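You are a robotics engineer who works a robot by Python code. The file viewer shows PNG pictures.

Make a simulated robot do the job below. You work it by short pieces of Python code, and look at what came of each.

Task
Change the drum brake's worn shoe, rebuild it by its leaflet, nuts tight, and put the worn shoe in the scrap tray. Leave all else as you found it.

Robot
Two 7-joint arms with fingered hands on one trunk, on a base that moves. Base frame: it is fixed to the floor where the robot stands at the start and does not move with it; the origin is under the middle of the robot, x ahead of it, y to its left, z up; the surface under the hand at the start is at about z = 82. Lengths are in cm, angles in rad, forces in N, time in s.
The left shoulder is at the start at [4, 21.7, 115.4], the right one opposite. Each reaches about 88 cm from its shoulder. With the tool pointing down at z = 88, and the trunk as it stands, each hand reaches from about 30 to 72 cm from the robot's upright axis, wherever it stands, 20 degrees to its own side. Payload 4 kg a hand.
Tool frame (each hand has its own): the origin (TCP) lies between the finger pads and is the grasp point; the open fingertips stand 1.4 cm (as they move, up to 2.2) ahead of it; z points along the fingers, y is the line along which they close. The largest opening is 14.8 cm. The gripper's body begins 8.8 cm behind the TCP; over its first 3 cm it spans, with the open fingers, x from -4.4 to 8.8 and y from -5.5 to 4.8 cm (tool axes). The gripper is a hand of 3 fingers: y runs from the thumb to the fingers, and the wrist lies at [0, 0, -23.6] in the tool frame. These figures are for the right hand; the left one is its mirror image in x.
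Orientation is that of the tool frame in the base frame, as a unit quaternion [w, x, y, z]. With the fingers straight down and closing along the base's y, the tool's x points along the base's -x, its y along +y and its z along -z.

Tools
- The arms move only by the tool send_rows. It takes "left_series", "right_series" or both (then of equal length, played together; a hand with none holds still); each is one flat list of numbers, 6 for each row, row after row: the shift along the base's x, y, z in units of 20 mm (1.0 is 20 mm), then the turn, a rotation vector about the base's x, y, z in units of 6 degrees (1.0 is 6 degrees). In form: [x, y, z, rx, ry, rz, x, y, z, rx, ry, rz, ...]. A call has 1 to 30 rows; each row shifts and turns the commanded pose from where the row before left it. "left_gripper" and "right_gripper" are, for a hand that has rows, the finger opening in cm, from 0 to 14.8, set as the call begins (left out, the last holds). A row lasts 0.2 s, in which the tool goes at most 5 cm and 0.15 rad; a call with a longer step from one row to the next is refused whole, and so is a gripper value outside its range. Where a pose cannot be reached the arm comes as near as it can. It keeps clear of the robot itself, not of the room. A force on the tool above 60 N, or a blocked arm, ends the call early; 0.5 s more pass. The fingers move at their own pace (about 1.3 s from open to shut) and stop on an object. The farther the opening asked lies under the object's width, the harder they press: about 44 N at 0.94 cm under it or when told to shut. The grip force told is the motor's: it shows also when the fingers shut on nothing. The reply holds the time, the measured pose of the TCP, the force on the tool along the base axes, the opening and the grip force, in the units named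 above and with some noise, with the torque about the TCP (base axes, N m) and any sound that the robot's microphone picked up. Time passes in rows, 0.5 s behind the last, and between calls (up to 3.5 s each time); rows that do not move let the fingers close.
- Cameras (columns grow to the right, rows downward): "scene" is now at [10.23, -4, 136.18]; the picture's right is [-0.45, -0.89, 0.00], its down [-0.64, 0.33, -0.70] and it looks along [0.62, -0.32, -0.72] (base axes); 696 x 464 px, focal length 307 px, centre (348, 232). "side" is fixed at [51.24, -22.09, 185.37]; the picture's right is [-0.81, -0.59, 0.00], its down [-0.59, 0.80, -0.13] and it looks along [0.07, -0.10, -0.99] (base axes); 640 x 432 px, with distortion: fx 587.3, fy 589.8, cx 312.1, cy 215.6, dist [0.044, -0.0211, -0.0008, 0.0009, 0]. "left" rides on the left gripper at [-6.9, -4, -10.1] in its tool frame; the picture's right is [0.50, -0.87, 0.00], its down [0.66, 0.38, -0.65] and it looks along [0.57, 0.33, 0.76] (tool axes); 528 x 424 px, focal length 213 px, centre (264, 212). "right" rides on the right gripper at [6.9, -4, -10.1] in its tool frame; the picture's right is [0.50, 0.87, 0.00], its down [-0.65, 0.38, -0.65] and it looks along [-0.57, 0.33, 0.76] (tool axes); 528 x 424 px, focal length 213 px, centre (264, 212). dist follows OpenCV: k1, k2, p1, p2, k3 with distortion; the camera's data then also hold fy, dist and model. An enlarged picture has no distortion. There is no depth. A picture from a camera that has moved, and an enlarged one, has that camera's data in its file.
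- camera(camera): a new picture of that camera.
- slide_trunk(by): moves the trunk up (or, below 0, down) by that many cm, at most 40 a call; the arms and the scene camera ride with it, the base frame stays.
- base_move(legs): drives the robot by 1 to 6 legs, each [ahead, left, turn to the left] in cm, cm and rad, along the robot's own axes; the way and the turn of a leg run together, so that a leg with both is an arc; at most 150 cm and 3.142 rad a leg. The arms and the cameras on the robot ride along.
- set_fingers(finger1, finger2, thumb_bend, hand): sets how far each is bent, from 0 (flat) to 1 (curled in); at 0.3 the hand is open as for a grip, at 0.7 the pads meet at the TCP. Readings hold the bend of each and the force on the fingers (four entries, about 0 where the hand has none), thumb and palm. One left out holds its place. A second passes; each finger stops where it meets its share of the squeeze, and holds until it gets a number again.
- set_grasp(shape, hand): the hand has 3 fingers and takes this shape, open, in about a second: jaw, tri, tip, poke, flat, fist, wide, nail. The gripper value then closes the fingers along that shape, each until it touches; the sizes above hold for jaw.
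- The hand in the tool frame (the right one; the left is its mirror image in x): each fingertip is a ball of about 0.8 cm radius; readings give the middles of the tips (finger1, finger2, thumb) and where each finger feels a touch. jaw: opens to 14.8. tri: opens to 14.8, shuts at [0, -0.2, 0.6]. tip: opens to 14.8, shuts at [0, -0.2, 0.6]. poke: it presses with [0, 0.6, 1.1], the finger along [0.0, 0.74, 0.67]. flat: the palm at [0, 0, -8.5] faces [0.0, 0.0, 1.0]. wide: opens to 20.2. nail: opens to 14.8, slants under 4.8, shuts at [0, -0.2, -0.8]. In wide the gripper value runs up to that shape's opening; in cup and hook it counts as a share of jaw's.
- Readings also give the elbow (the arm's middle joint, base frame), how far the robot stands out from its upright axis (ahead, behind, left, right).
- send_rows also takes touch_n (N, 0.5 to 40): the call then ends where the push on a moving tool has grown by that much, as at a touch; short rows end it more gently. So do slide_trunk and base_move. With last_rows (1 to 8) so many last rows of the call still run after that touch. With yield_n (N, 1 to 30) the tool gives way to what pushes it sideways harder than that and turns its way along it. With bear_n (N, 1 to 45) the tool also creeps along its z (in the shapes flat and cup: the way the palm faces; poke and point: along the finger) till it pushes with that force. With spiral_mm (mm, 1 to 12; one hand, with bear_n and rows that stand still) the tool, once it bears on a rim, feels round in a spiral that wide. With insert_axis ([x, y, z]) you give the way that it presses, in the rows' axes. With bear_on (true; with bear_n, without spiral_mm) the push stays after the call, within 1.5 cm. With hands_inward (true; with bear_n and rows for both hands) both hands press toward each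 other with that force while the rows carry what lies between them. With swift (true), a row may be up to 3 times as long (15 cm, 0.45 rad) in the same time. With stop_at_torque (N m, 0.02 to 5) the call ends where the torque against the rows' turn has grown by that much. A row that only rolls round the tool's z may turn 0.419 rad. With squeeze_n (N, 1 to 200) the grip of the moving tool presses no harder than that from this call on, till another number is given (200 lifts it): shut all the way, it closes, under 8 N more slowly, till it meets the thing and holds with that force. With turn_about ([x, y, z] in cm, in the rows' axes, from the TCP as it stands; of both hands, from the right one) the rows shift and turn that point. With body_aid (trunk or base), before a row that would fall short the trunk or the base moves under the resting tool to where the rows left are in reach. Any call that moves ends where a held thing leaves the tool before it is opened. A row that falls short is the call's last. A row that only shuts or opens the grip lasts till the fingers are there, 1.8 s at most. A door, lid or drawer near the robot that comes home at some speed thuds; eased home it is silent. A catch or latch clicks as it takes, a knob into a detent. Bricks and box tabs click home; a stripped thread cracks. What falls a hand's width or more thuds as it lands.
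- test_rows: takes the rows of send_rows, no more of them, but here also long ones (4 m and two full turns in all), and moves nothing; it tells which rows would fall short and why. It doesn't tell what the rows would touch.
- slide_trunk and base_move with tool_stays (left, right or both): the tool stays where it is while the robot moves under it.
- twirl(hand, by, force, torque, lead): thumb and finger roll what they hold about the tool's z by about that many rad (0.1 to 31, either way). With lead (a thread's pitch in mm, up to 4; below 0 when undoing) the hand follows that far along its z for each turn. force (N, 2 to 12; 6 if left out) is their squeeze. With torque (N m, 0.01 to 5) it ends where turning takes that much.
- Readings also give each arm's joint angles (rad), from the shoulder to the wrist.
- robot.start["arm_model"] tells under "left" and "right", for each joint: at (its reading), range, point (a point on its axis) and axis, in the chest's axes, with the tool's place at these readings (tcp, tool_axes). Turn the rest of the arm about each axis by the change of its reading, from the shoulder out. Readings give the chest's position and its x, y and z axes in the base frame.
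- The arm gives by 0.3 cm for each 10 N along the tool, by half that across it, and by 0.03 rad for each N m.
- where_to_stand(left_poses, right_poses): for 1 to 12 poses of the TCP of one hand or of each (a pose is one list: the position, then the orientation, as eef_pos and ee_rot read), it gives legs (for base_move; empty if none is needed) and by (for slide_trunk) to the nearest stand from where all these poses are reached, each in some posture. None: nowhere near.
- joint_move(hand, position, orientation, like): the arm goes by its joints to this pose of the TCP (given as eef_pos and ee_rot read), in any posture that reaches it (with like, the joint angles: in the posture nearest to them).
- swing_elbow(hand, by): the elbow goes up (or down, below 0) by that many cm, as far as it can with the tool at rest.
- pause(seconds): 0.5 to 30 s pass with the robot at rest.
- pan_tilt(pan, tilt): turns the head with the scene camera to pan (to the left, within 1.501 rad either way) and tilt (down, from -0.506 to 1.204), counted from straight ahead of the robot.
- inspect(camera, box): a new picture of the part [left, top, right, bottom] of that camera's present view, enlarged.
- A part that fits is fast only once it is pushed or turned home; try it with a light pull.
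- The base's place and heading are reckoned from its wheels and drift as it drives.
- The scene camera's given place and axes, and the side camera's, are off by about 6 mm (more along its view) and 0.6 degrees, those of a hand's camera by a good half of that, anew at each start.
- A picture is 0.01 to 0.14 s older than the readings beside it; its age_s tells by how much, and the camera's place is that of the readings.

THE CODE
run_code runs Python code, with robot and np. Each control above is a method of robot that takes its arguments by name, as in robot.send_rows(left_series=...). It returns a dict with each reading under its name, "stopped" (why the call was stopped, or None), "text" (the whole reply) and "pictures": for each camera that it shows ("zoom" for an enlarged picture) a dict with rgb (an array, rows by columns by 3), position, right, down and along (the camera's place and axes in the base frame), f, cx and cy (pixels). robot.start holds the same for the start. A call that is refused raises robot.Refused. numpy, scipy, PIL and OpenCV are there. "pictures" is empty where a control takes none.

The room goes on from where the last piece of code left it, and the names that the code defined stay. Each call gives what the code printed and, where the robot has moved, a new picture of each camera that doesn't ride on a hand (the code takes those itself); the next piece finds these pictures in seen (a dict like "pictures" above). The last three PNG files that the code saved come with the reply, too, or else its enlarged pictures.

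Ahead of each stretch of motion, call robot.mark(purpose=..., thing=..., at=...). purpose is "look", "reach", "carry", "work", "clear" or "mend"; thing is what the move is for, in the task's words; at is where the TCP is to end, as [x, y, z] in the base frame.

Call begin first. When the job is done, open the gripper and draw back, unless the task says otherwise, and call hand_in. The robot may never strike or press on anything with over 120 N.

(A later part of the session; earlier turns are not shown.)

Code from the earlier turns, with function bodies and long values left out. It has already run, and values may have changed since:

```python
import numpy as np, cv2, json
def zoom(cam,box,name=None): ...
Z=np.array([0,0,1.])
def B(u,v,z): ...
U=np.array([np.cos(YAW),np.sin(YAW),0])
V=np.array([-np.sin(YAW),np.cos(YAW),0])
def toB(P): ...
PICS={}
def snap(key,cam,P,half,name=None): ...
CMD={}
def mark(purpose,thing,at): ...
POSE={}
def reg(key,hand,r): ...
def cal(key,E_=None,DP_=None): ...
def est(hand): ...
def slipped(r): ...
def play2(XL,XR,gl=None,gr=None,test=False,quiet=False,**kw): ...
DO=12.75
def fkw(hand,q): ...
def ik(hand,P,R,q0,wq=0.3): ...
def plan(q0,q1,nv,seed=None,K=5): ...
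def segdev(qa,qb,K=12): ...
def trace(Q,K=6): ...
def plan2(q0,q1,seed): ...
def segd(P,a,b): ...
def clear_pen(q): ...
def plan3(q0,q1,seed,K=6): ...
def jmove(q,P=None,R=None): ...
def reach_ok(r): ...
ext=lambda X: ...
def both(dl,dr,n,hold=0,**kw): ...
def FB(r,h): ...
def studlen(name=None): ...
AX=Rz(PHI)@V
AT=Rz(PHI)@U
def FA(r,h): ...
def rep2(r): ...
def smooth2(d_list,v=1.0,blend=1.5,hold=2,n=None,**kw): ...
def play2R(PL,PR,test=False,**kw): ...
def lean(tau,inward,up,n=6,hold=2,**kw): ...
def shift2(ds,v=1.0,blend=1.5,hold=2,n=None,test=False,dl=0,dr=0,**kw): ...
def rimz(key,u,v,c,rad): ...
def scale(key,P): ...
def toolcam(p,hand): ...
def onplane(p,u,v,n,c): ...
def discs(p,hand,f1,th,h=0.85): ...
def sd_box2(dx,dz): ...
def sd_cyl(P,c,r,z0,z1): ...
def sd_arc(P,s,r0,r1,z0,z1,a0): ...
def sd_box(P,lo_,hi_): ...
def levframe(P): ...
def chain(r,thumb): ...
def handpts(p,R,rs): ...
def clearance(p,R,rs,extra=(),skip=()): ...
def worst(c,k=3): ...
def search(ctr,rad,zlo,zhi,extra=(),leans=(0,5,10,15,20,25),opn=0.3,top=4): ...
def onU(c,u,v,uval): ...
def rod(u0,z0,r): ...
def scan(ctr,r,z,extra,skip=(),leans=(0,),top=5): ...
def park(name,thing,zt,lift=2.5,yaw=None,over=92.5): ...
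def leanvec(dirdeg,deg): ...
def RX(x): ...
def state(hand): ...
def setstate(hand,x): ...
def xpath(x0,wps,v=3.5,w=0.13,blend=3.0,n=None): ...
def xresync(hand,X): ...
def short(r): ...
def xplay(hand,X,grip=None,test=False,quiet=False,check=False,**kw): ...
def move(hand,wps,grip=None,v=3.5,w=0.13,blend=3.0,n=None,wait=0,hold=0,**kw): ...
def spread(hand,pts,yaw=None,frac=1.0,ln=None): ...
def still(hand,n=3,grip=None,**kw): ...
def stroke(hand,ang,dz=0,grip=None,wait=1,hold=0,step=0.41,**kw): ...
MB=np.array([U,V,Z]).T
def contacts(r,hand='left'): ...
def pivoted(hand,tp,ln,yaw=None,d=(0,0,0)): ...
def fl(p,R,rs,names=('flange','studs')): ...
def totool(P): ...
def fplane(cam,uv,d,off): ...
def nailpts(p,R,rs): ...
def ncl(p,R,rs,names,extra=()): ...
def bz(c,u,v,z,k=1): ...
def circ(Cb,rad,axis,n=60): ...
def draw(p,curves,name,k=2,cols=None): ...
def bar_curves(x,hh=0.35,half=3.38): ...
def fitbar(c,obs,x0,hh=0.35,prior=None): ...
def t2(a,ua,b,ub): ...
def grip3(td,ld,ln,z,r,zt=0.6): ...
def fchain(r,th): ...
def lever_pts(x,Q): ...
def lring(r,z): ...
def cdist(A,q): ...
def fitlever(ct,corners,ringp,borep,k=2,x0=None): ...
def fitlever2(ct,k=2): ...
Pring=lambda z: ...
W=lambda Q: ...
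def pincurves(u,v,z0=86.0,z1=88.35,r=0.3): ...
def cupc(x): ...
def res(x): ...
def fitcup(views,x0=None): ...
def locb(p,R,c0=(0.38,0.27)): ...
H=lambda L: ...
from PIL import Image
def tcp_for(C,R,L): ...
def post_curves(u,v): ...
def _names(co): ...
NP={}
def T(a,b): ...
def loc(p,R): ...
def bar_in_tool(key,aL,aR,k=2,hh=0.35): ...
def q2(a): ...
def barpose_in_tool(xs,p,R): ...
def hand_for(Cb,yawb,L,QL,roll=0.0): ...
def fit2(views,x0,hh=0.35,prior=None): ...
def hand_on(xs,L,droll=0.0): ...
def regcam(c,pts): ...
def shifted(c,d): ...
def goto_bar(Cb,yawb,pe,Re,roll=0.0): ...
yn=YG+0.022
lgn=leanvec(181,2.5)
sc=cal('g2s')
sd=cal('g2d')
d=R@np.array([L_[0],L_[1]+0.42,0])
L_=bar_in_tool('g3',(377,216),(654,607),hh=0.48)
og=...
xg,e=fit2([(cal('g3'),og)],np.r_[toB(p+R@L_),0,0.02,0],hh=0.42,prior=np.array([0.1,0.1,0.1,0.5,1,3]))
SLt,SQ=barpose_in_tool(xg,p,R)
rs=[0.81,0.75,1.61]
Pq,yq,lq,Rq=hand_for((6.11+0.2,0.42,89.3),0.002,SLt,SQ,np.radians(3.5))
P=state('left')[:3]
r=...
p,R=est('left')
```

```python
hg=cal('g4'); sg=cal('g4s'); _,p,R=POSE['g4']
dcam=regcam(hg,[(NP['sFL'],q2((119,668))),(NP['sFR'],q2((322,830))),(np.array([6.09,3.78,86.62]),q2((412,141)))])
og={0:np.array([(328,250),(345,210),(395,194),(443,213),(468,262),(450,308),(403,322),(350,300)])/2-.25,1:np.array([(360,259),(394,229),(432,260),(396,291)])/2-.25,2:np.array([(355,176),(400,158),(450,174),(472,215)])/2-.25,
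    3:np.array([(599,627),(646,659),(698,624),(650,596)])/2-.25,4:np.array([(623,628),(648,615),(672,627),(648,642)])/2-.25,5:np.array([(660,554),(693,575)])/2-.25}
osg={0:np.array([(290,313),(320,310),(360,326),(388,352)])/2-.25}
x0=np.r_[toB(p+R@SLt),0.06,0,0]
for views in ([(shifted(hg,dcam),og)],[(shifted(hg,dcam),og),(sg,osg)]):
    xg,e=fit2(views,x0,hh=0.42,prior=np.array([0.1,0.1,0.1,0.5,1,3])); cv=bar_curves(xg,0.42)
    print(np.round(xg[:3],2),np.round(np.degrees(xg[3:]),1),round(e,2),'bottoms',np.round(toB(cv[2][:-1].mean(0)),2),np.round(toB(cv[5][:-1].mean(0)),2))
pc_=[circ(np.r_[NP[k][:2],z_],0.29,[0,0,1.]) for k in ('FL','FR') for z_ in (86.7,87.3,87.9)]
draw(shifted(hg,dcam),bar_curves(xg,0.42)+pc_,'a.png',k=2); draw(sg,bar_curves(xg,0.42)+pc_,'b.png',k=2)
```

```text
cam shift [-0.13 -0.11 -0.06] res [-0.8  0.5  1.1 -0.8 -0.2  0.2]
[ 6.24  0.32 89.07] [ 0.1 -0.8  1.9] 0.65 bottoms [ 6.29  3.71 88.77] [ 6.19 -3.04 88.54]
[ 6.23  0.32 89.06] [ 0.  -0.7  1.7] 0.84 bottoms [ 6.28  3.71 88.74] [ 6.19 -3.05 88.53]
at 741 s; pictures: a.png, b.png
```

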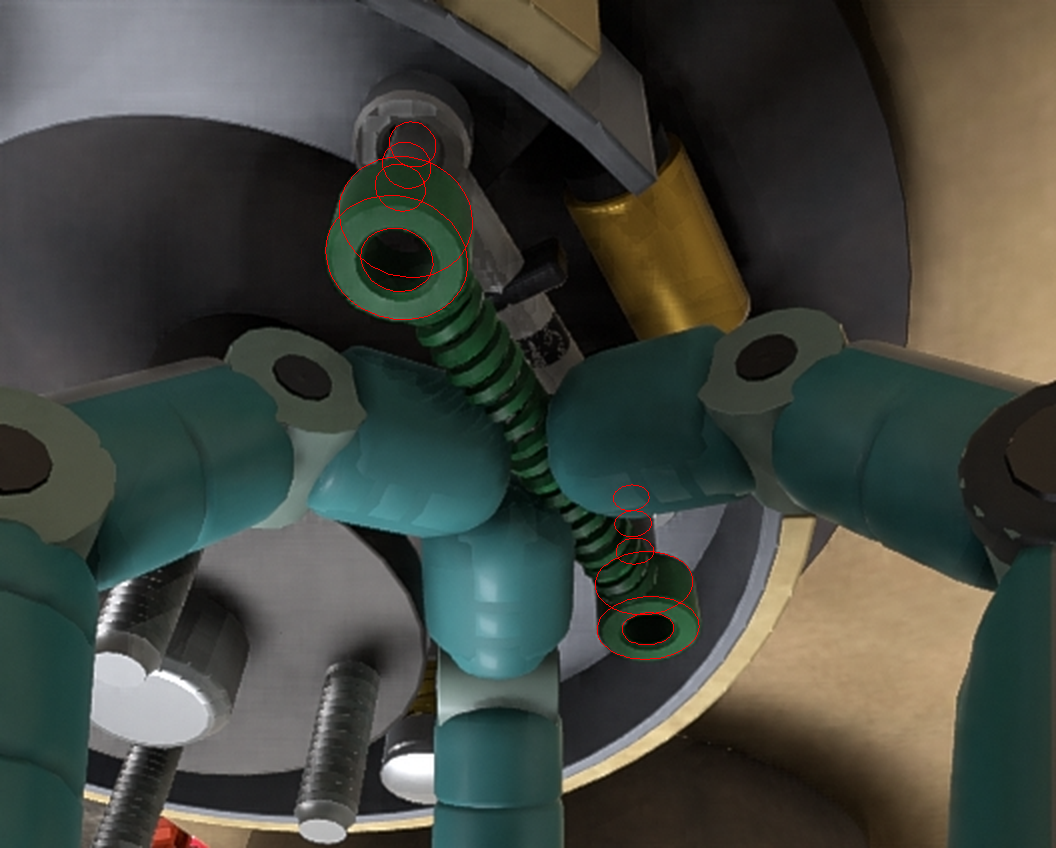

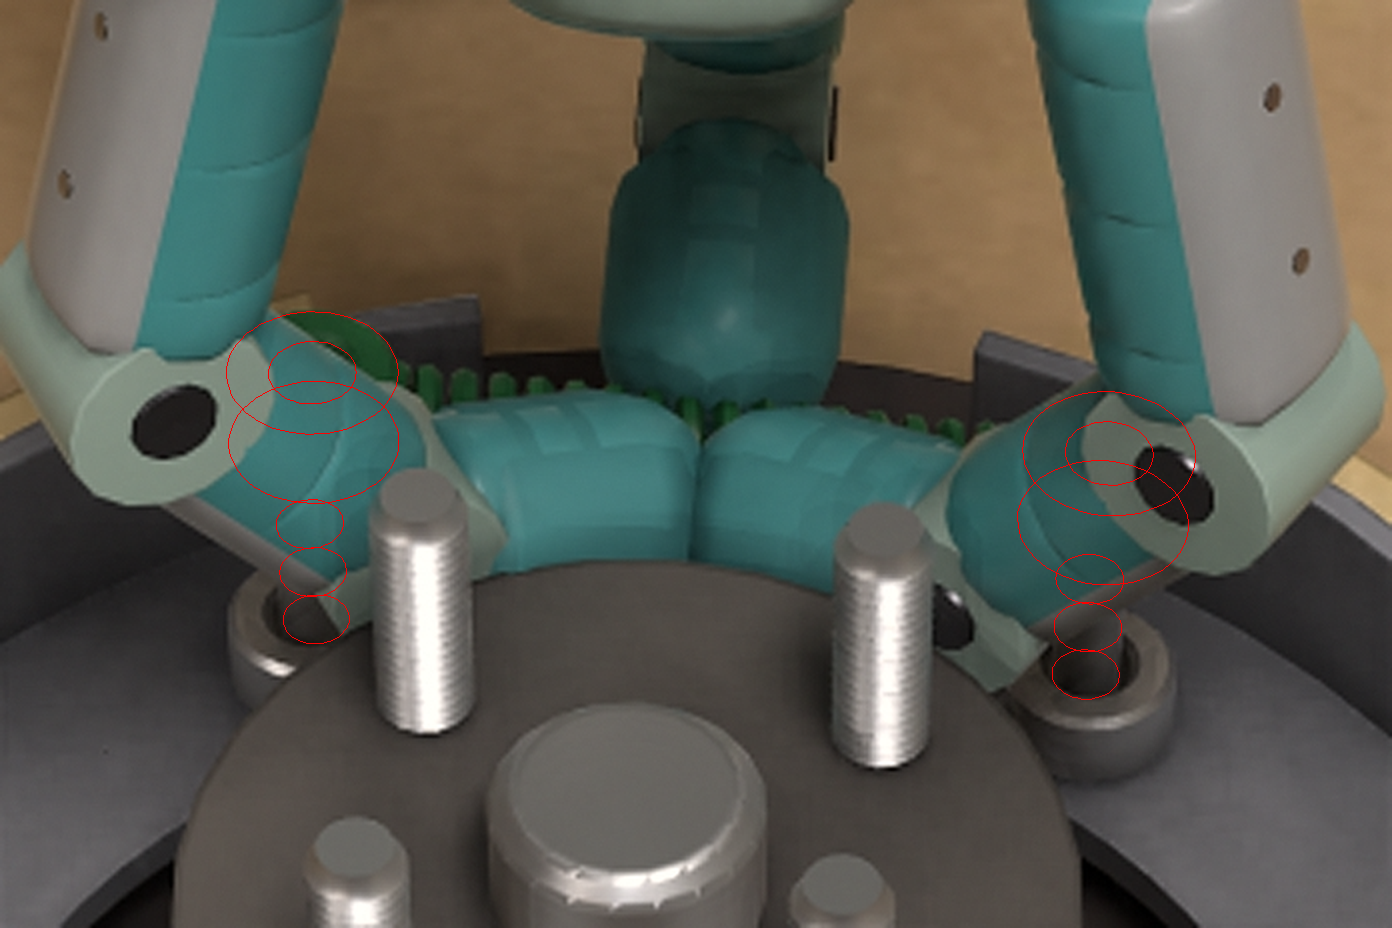

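```python
pe,Re=POSE['g4'][1:]; pe=pe+dcam
SLt,SQ=barpose_in_tool(xg,pe,Re)
wp=goto_bar((6.13,0.40,88.66),0.002,pe,Re,np.radians(2)); print(toB(wp[0]),toB(state('left')[:3]),wp[1:],state('left')[3:])
r=move('left',[wp],v=0.25,touch_n=2.5,quiet=True)
contacts(r); p,R=est('left'); print(toB(p+dcam+R@SLt))
snap('g5','left',B(6.1,0.4,88.8),115); reg('g5','left',r)
snap('g5s','scene',B(6.1,0.4,88.8),28)
Image.fromarray(PICS['g5']['rgb']).resize((1056,848)).save('a.png')
Image.fromarray(PICS['g5s']['rgb']).resize((1392,928),Image.LANCZOS).save('b.png')
```

```text
[ 5.541  0.436 88.321] [ 5.664  0.384 88.692] (np.float64(1.2148943212444703), array([-0.001,  0.07 ])) [1.2   0.015 0.027]
t 742.1 tcp [ 5.494  0.457 88.15 ] mF [0.0, 0.6, -0.4] ff [7.2, 5.7, 0.1, 0.0, 4.9, 0.0] bend [0.74, 0.74, 0.59] w 0.71 
   tip [ 5.131  1.166 88.925] touch [ 5.429  0.832 88.568] dir [ 0.298 -0.334 -0.357] below 39
   tip [ 5.238 -0.211 88.905] touch [ 5.223  0.293 88.585] dir [-0.016  0.504 -0.32 ] below 32
   tip [ 7.068  0.527 88.822] touch [ 6.496  0.49  88.676] dir [-0.572 -0.037 -0.147] below 14
[ 6.069  0.439 88.708]
at 742 s; pictures: scene, side, a.png, b.png
```

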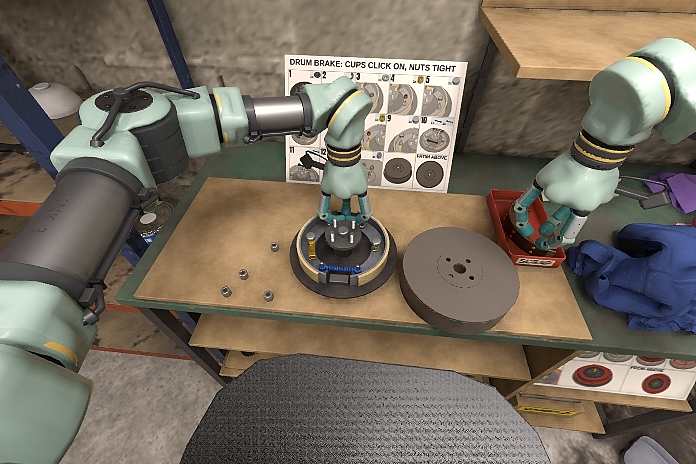

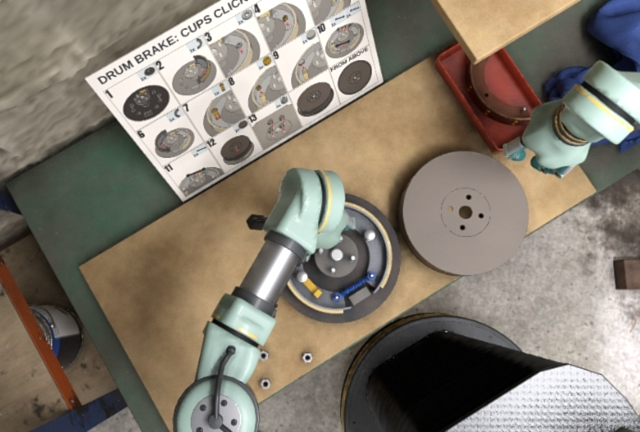

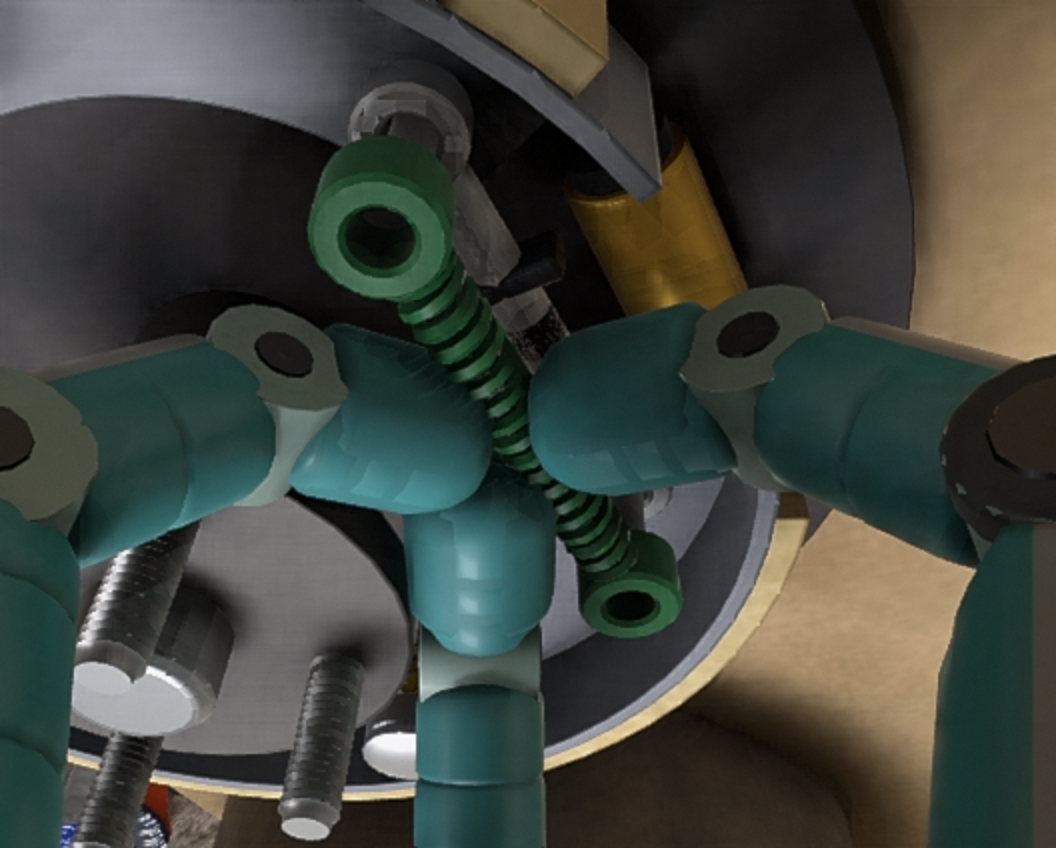

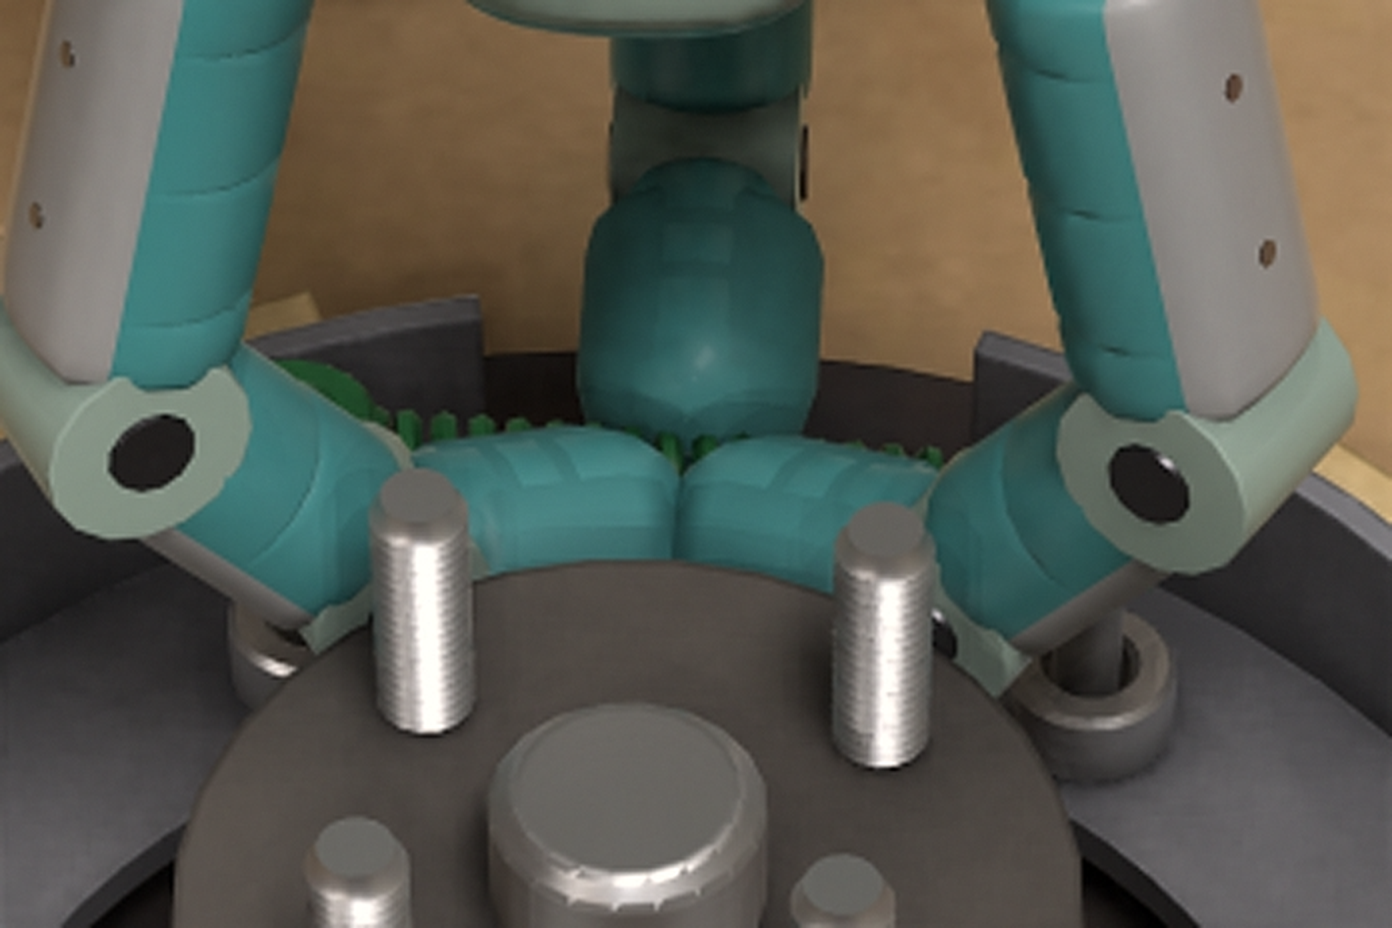

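```python
hg=cal('g5'); sg=cal('g5s'); _,p,R=POSE['g5']
dcam=regcam(hg,[(NP['sFL'],q2((102,677))),(NP['sFR'],q2((305,827))),(np.array([6.09,3.78,86.62]),q2((409,135)))])
og={0:np.array([(309,228),(326,188),(376,172),(424,191),(449,240),(431,286),(384,300),(331,278)])/2-.25,1:np.array([(343,237),(377,207),(415,238),(379,269)])/2-.25,2:np.array([(336,154),(381,136),(431,152),(453,193)])/2-.25,
    3:np.array([(581,605),(628,637),(680,602),(632,574)])/2-.25,4:np.array([(605,606),(630,592),(654,604),(630,620)])/2-.25,5:np.array([(642,532),(675,553)])/2-.25}
osg={0:np.array([(280,361),(305,360),(345,375),(372,402)])/2-.25}
x0=np.r_[toB(p+R@SLt),0.03,0,0]
for views in ([(shifted(hg,dcam),og)],[(shifted(hg,dcam),og),(sg,osg)]):
    xg,e=fit2(views,x0,hh=0.42,prior=np.array([0.1,0.1,0.1,0.5,1,3])); cv=bar_curves(xg,0.42)
    print(np.round(xg[:3],2),np.round(np.degrees(xg[3:]),1),round(e,2),'bottoms',np.round(toB(cv[2][:-1].mean(0)),2),np.round(toB(cv[5][:-1].mean(0)),2))
draw(shifted(hg,dcam),bar_curves(xg,0.42)+pc_,'a.png',k=2)
```

```text
cam shift [-0.03 -0.04 -0.06] res [-0.1  0.4  0.4 -0.4 -0.2 -0.1]
[ 6.17  0.5  88.73] [2.4 0.3 0.4] 0.59 bottoms [ 6.14  3.88 88.33] [ 6.18 -2.88 88.29]
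[ 6.16  0.49 88.71] [2.4 0.5 0.1] 0.69 bottoms [ 6.12  3.87 88.29] [ 6.17 -2.89 88.28]
at 742 s; pictures: a.png
```

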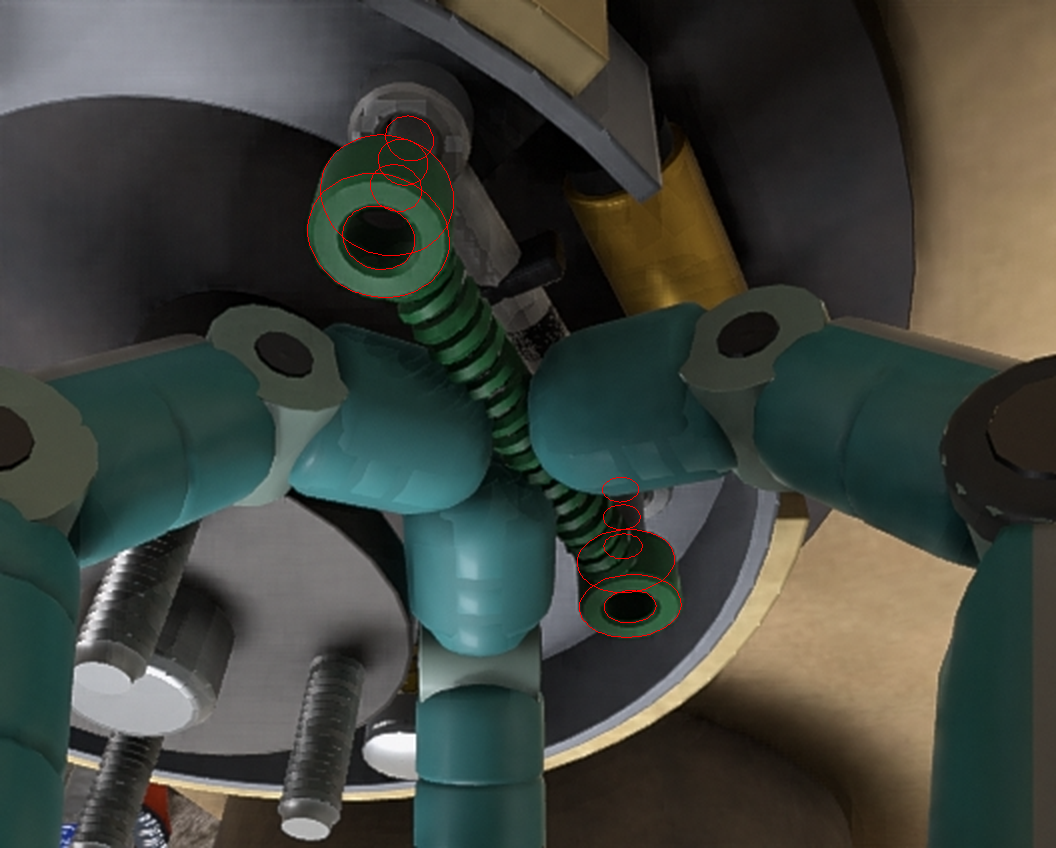

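```python
x_=state('left'); P=x_[:3]; P1=P-0.02*U-0.11*V
r=move('left',[(P1-0.08*Z,x_[3],x_[4:]),(P1-0.75*Z,x_[3],x_[4:]),(P1-1.75*Z,x_[3],x_[4:])],v=[0.1,0.25,0.3],blend=0.05,touch_n=3,quiet=True)
contacts(r); p,R=est('left'); print(toB(p+dcam+R@SLt))
snap('g6','left',B(6.1,0.4,87.8),115); reg('g6','left',r)
snap('g6s','scene',B(6.1,0.4,88.3),28)
Image.fromarray(PICS['g6']['rgb']).resize((1056,848)).save('a.png')
Image.fromarray(PICS['g6s']['rgb']).save('b.png')
```

```text
t 744.8 tcp [ 5.538  0.27  86.71 ] mF [0.5, 0.3, 0.7] ff [8.3, 6.9, 0.0, 0.0, 5.6, 0.1] bend [0.74, 0.74, 0.59] w 0.72 stopped in row 10 (left hand): the force on the tool changed by as much as was asked; the commanded pose now lies on the row's line, as far along as the tool got
   tip [ 5.175  0.979 87.485] touch [ 5.348  0.57  87.149] dir [ 0.172 -0.409 -0.335] below 37
   tip [ 5.166 -0.352 87.553] touch [ 5.298  0.026 87.114] dir [ 0.131  0.378 -0.439] below 48
   tip [ 7.1    0.342 87.494] touch [ 6.599  0.356 87.25 ] dir [-0.501  0.014 -0.243] below 26
[ 6.166  0.354 87.249]
at 745 s; pictures: scene, side, a.png, b.png
```

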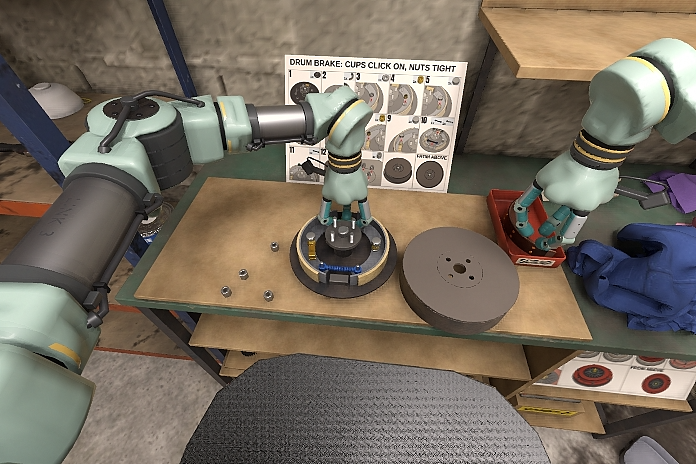

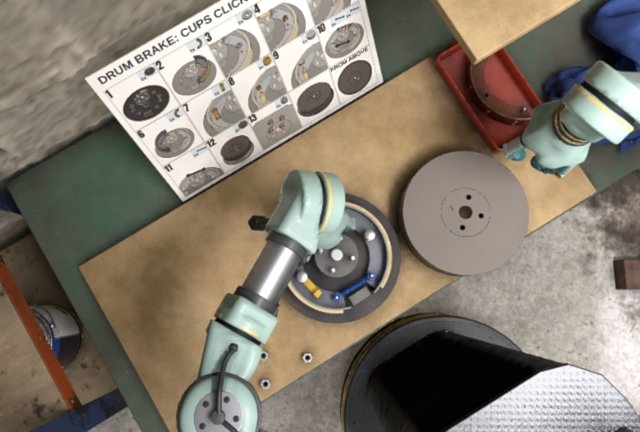

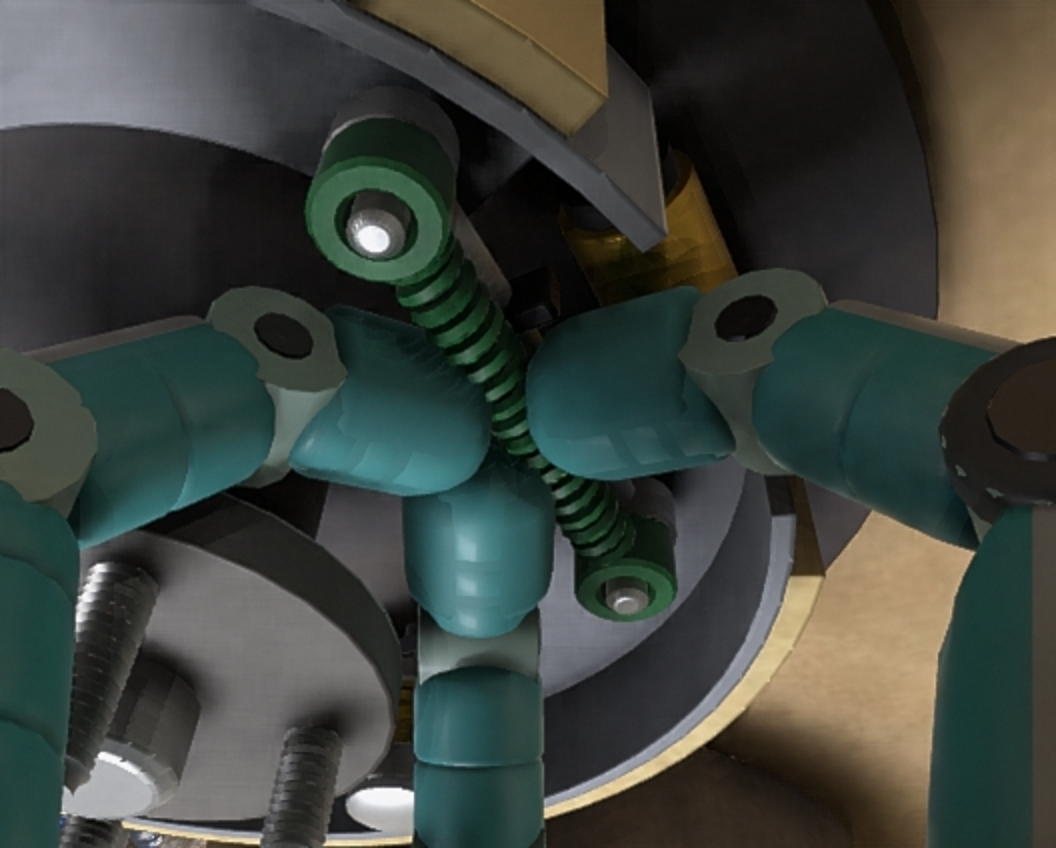

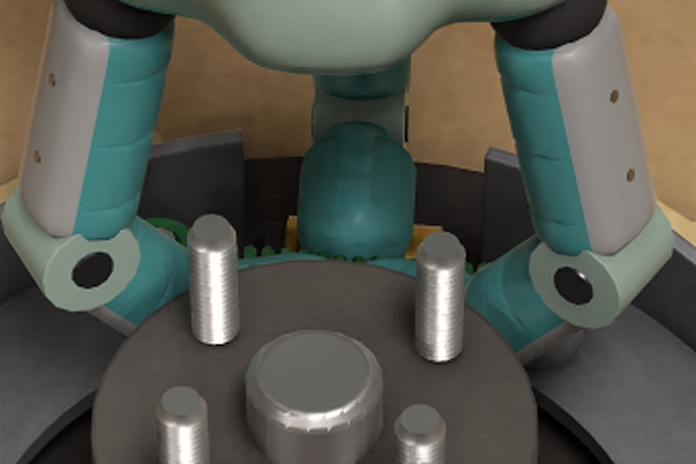

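```python
x_=state('left'); P=x_[:3]; Rq=CMD['left'][1]
for du,dz in [(0,0),(0,1.0),(0.3,1.6),(0.5,2.3),(0.5,3.2),(0.5,4.2)]:
    print(du,dz,ncl(est('left')[0]+du*U+dz*Z,Rq,[2.0]*3,['flange','studs','wcyl','posts'])[0])
Pend=B(6.3,0.3,94.0)
mark('clear','green spring',Pend)
r=move('left',[(P+1.0*Z,x_[3],x_[4:]),(P+0.45*U+2.2*Z,x_[3],x_[4:]),(Pend,x_[3],np.zeros(2))],grip=2.45,v=[0.6,1.0,2.2],blend=0.5,wait=3,touch_n=6,quiet=True)
contacts(r); print(r['text'].split('\n')[-1])
snap('g7','left',B(3,0.4,87.5),150); reg('g7','left',r)
snap('g7s','scene',B(0.4,0.3,87.5),58)
Image.fromarray(PICS['g7']['rgb']).resize((1056,848)).save('a.png')
Image.fromarray(PICS['g7s']['rgb']).resize((1392,928),Image.LANCZOS).save('b.png')
zoom('scene',[285,50,465,195],'c.png')
```

```text
0 0 [('flange', [0.56, 0.68, 3.31]), ('studs', [1.3, 1.38, 4.92]), ('wcyl', [2.61, 2.56, 0.35]), ('posts', [1.18, 0.98, 2.61])]
0 1.0 [('flange', [0.14, 0.26, 2.92]), ('studs', [0.83, 0.96, 4.57]), ('wcyl', [3.2, 3.17, 1.32]), ('posts', [1.42, 1.29, 2.66])]
0.3 1.6 [('flange', [0.29, 0.45, 3.09]), ('studs', [0.94, 1.13, 4.72]), ('wcyl', [3.41, 3.4, 1.87]), ('posts', [1.56, 1.48, 2.93])]
0.5 2.3 [('flange', [0.47, 0.63, 3.27]), ('studs', [1.11, 1.31, 4.85]), ('wcyl', [3.83, 3.84, 2.56]), ('posts', [1.98, 1.93, 3.29])]
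0.5 3.2 [('flange', [0.75, 0.9, 3.3]), ('studs', [1.11, 1.31, 4.85]), ('wcyl', [4.59, 4.61, 3.46]), ('posts', [2.72, 2.7, 3.77])]
0.5 4.2 [('flange', [1.43, 1.58, 3.54]), ('studs', [1.11, 1.32, 4.85]), ('wcyl', [5.47, 5.5, 4.46]), ('posts', [3.61, 3.62, 4.43])]
t 749.9 tcp [ 6.361  0.238 93.83 ] mF [-0.7, 0.3, 0.1] ff [0.1, 0.1, 0.0, 0.0, 0.1, 0.0] bend [0.69, 0.69, 0.56] w 2.51 
   tip [ 5.287  1.993 94.607] 
   tip [ 5.402 -1.485 94.65 ] 
   tip [ 8.523  0.276 94.721] 
head pan, tilt: [0.12, 0.848]
at 750 s; pictures: scene, side, a.png, b.png, c.png
```

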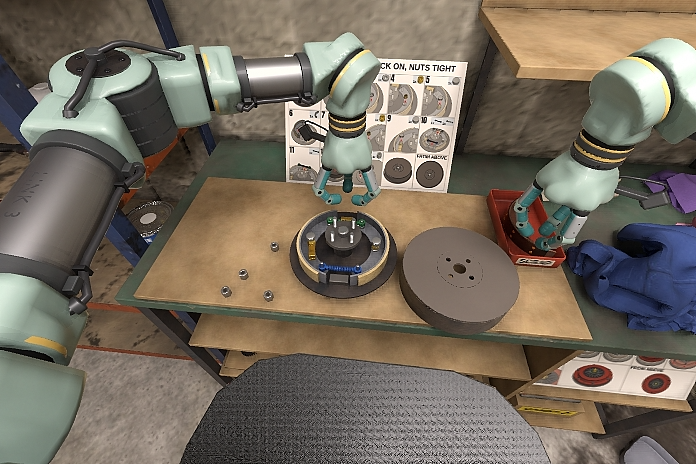

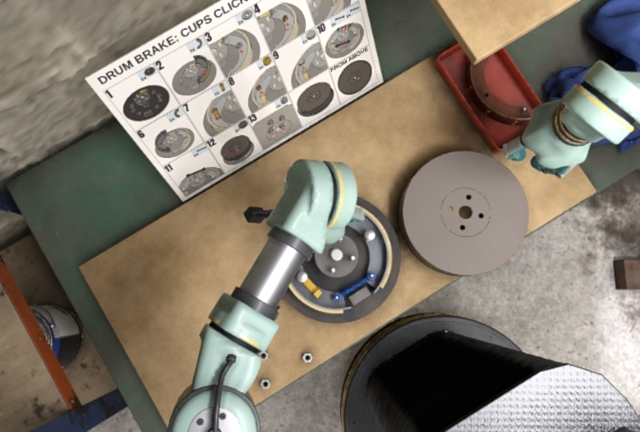

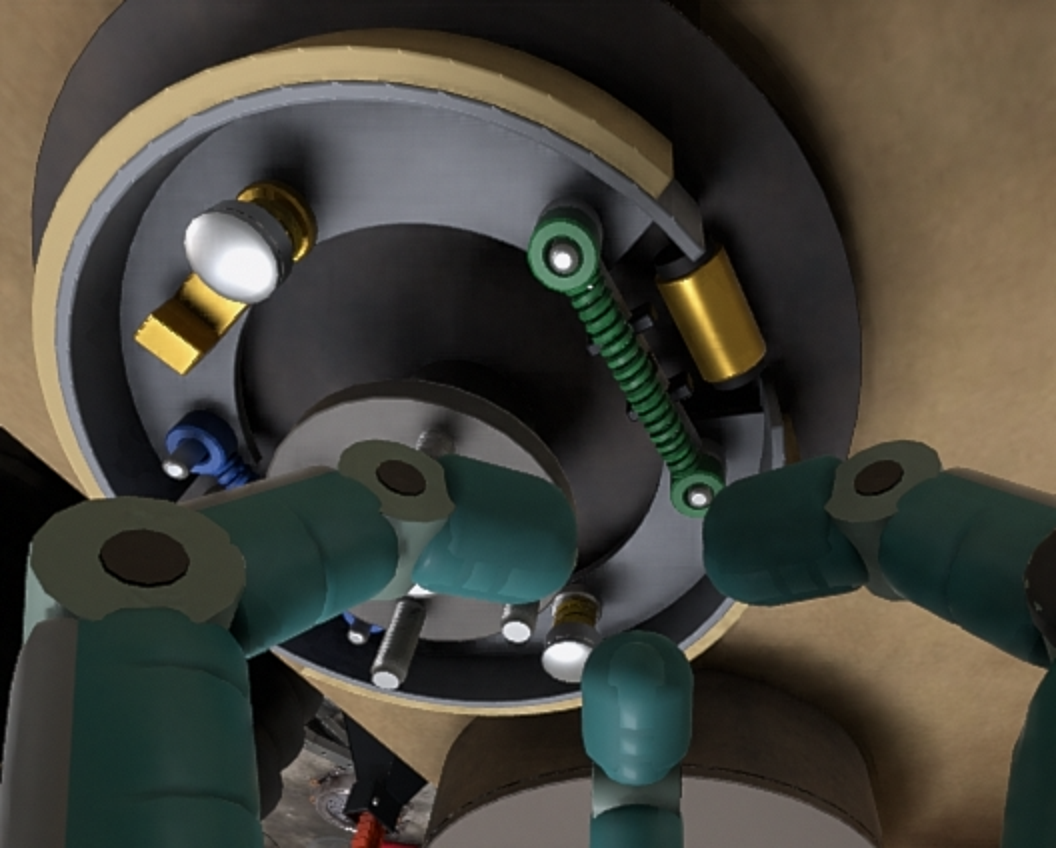

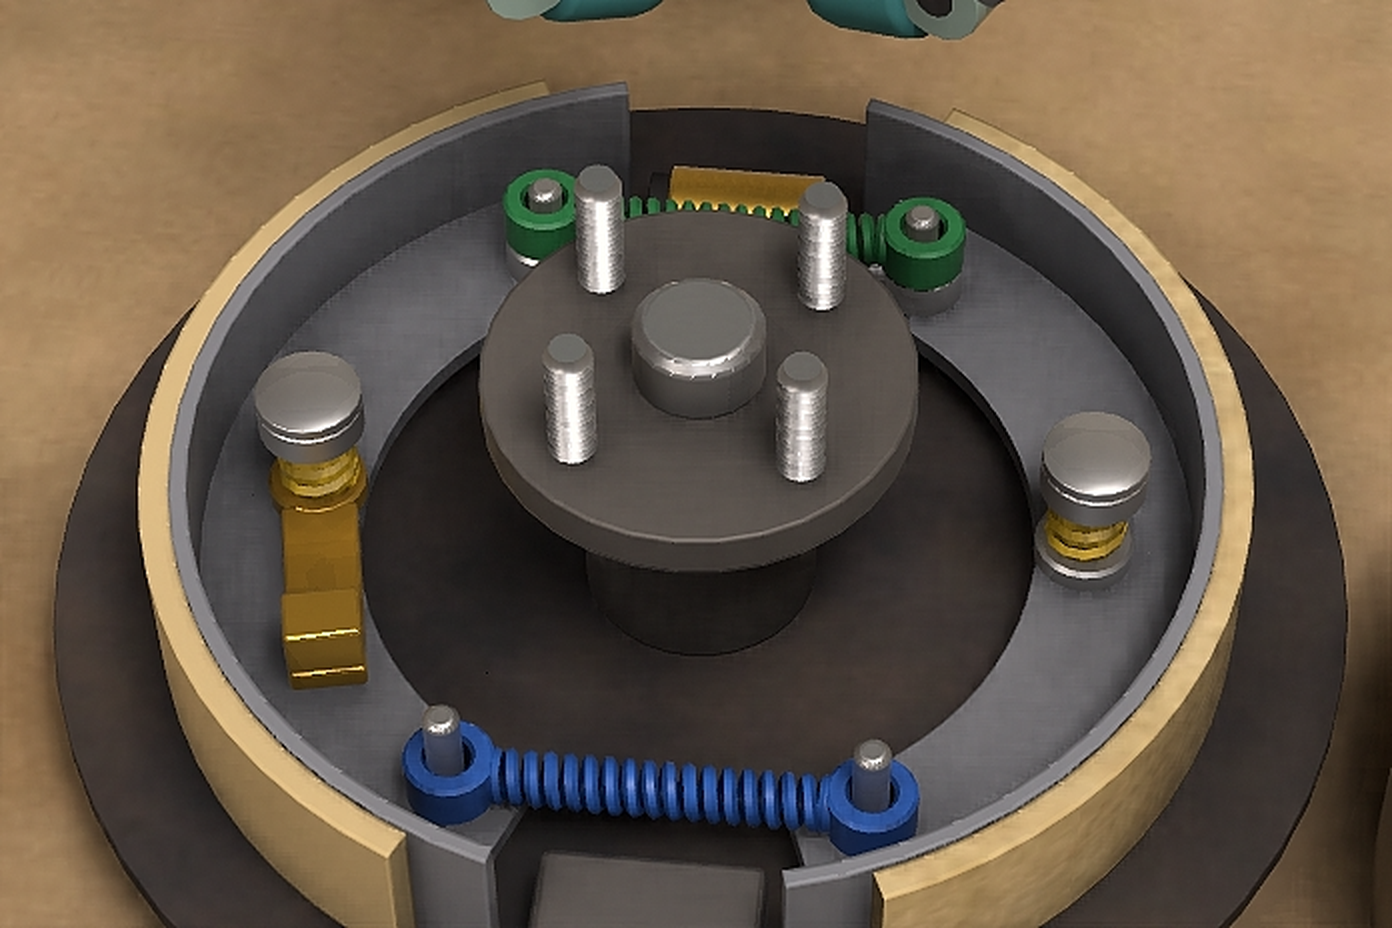

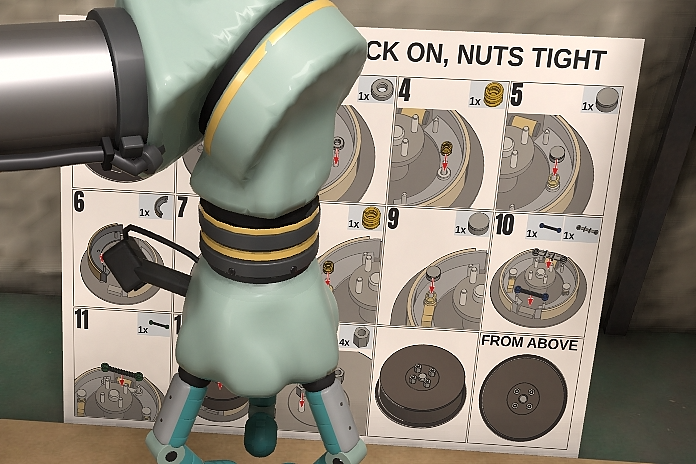

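```python
print([(k,v_.get('cam'),round(v_['f'])) for k,v_ in PICS.items()][:110])
zoom('scene',[405,105,460,145],'c.png')
```

```text
[('l1', 'left', 1274), ('s1', 'scene', 3562), ('d1', 'side', 4702), ('s0', None, 3562), ('d0', None, 4284), ('r0', None, 1733), ('s2', 'scene', 1926), ('l2', 'left', 563), ('s3', 'scene', 1926), ('l3', 'left', 562), ('l4', 'left', 1016), ('s4', 'scene', 2969), ('l0', None, 427), ('s5', 'scene', 2969), ('l5', 'left', 804), ('l6', 'left', 800), ('l7', 'left', 804), ('s7', 'scene', 2969), ('l8', 'left', 800), ('s8', 'scene', 4275), ('l9', 'left', 804), ('l10', 'left', 804), ('s10', 'scene', 4275), ('l11', 'left', 800), ('l12', 'left', 804), ('s12', 'scene', 4275), ('s13', 'scene', 4275), ('l13', 'left', 804), ('S1', 'scene', 307), ('D0', 'side', 587), ('sh_s', 'scene', 2127), ('Dn', 'side', 587), ('sh_d', 'side', 2220), ('t', 'left', 704), ('l14', 'left', 804), ('l15', 'left', 938), ('l16', 'left', 932), ('l17', 'left', 800), ('l18', 'left', 804), ('l19', 'left', 800), ('dh', 'side', 6265), ('sh', 'scene', 3817), ('n_s', 'scene', 2375), ('n_d', 'left', 433), ('r1', 'right', 932), ('l20', 'left', 800), ('r2', 'right', 804), ('t1', 'scene', 4858), ('t2', 'right', 1877), ('t3', 'right', 1877), ('tr_s', 'scene', 2375), ('tr_d', 'side', 2708), ('sf_s', 'scene', 2672), ('sf_d', 'side', 2106), ('S2', 'scene', 307), ('D2', 'side', 587), ('dr_s', 'scene', 3314), ('dr_d', 'side', 5372), ('b_d', 'left', 660), ('b_s', 'scene', 1717), ('g_d', 'side', 4474), ('bl_d', 'side', 4482), ('c_d', 'left', 1159), ('g_s', 'scene', 3817), ('bl_s', 'scene', 3143), ('c_s', 'scene', 4914), ('l21', 'left', 593), ('l22', 'left', 591), ('st_s', 'scene', 3817), ('st_d', 'side', 4478), ('l23', 'left', 660), ('l24', 'left', 704), ('s_a', 'left', 450), ('s_b', 'scene', 1843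), ('s_c', 'side', 2352), ('s_d', 'left', 800), ('g_side', 'side', 5888), ('g_scene', 'scene', 3562), ('g_scene2', 'scene', 3562), ('g_side2', 'side', 5888), ('b_side', 'side', 4478), ('b_scene', 'scene', 3143), ('c_side', 'side', 8532), ('c_scene', 'scene', 4914), ('c_scene2', 'scene', 4914), ('c_scene3', 'scene', 4914), ('n_scene', 'scene', 4914), ('n_hand', 'left', 1391), ('n_scene2', 'scene', 4914), ('y_side', 'side', 7834), ('y_scene', 'scene', 4914), ('y_d', 'left', 1341), ('y_p', 'left', 938), ('l_d', 'left', 1173), ('y_p2', 'side', 9198), ('l_s', 'scene', 4914), ('w_side', 'side', 2508), ('w_scene', 'scene', 1943), ('t_side', 'side', 2000), ('t_scene', 'scene', 1527), ('w_d', 'right', 331), ('w_s', 'scene', 1943), ('t_d', 'right', 282), ('t_scene2', 'scene', 1425), ('t_side2', 'side', 2000), ('e_side', 'side', 2508), ('n_scene3', 'scene', 2127), ('n_side', 'side', 2905), ('n_d2', 'left', 433), ('m_d', 'left', 375)]
at 750 s; pictures: c.png
```

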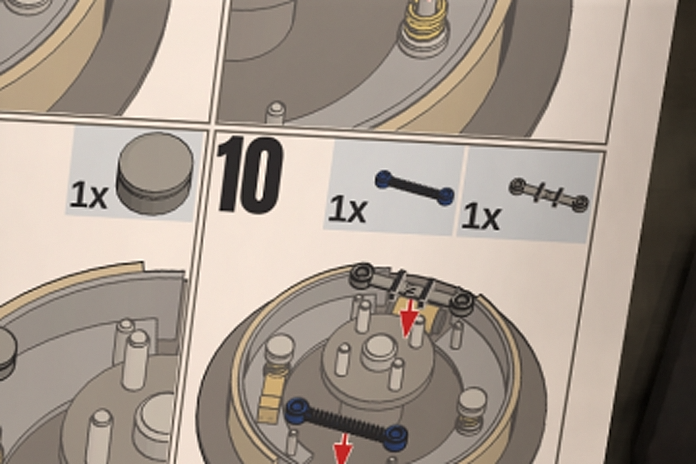

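```python
Image.fromarray(PICS['b_s']['rgb']).resize((1392,928),Image.LANCZOS).save('a.png')
snap('dr1s','scene',B(-2,-26,88),95); snap('dr1d','side',B(-1,-27,88),110)
Image.fromarray(PICS['dr1s']['rgb']).resize((1392,928),Image.LANCZOS).save('b.png'); Image.fromarray(PICS['dr1d']['rgb']).resize((1280,870),Image.LANCZOS).save('c.png')
print(AX,AT,DO, MB.T@AX)
```

```text
[-0.222  0.975  0.   ] [0.975 0.222 0.   ] 12.75 [-0.574  0.819  0.   ]
at 750 s; pictures: a.png, b.png, c.png
```

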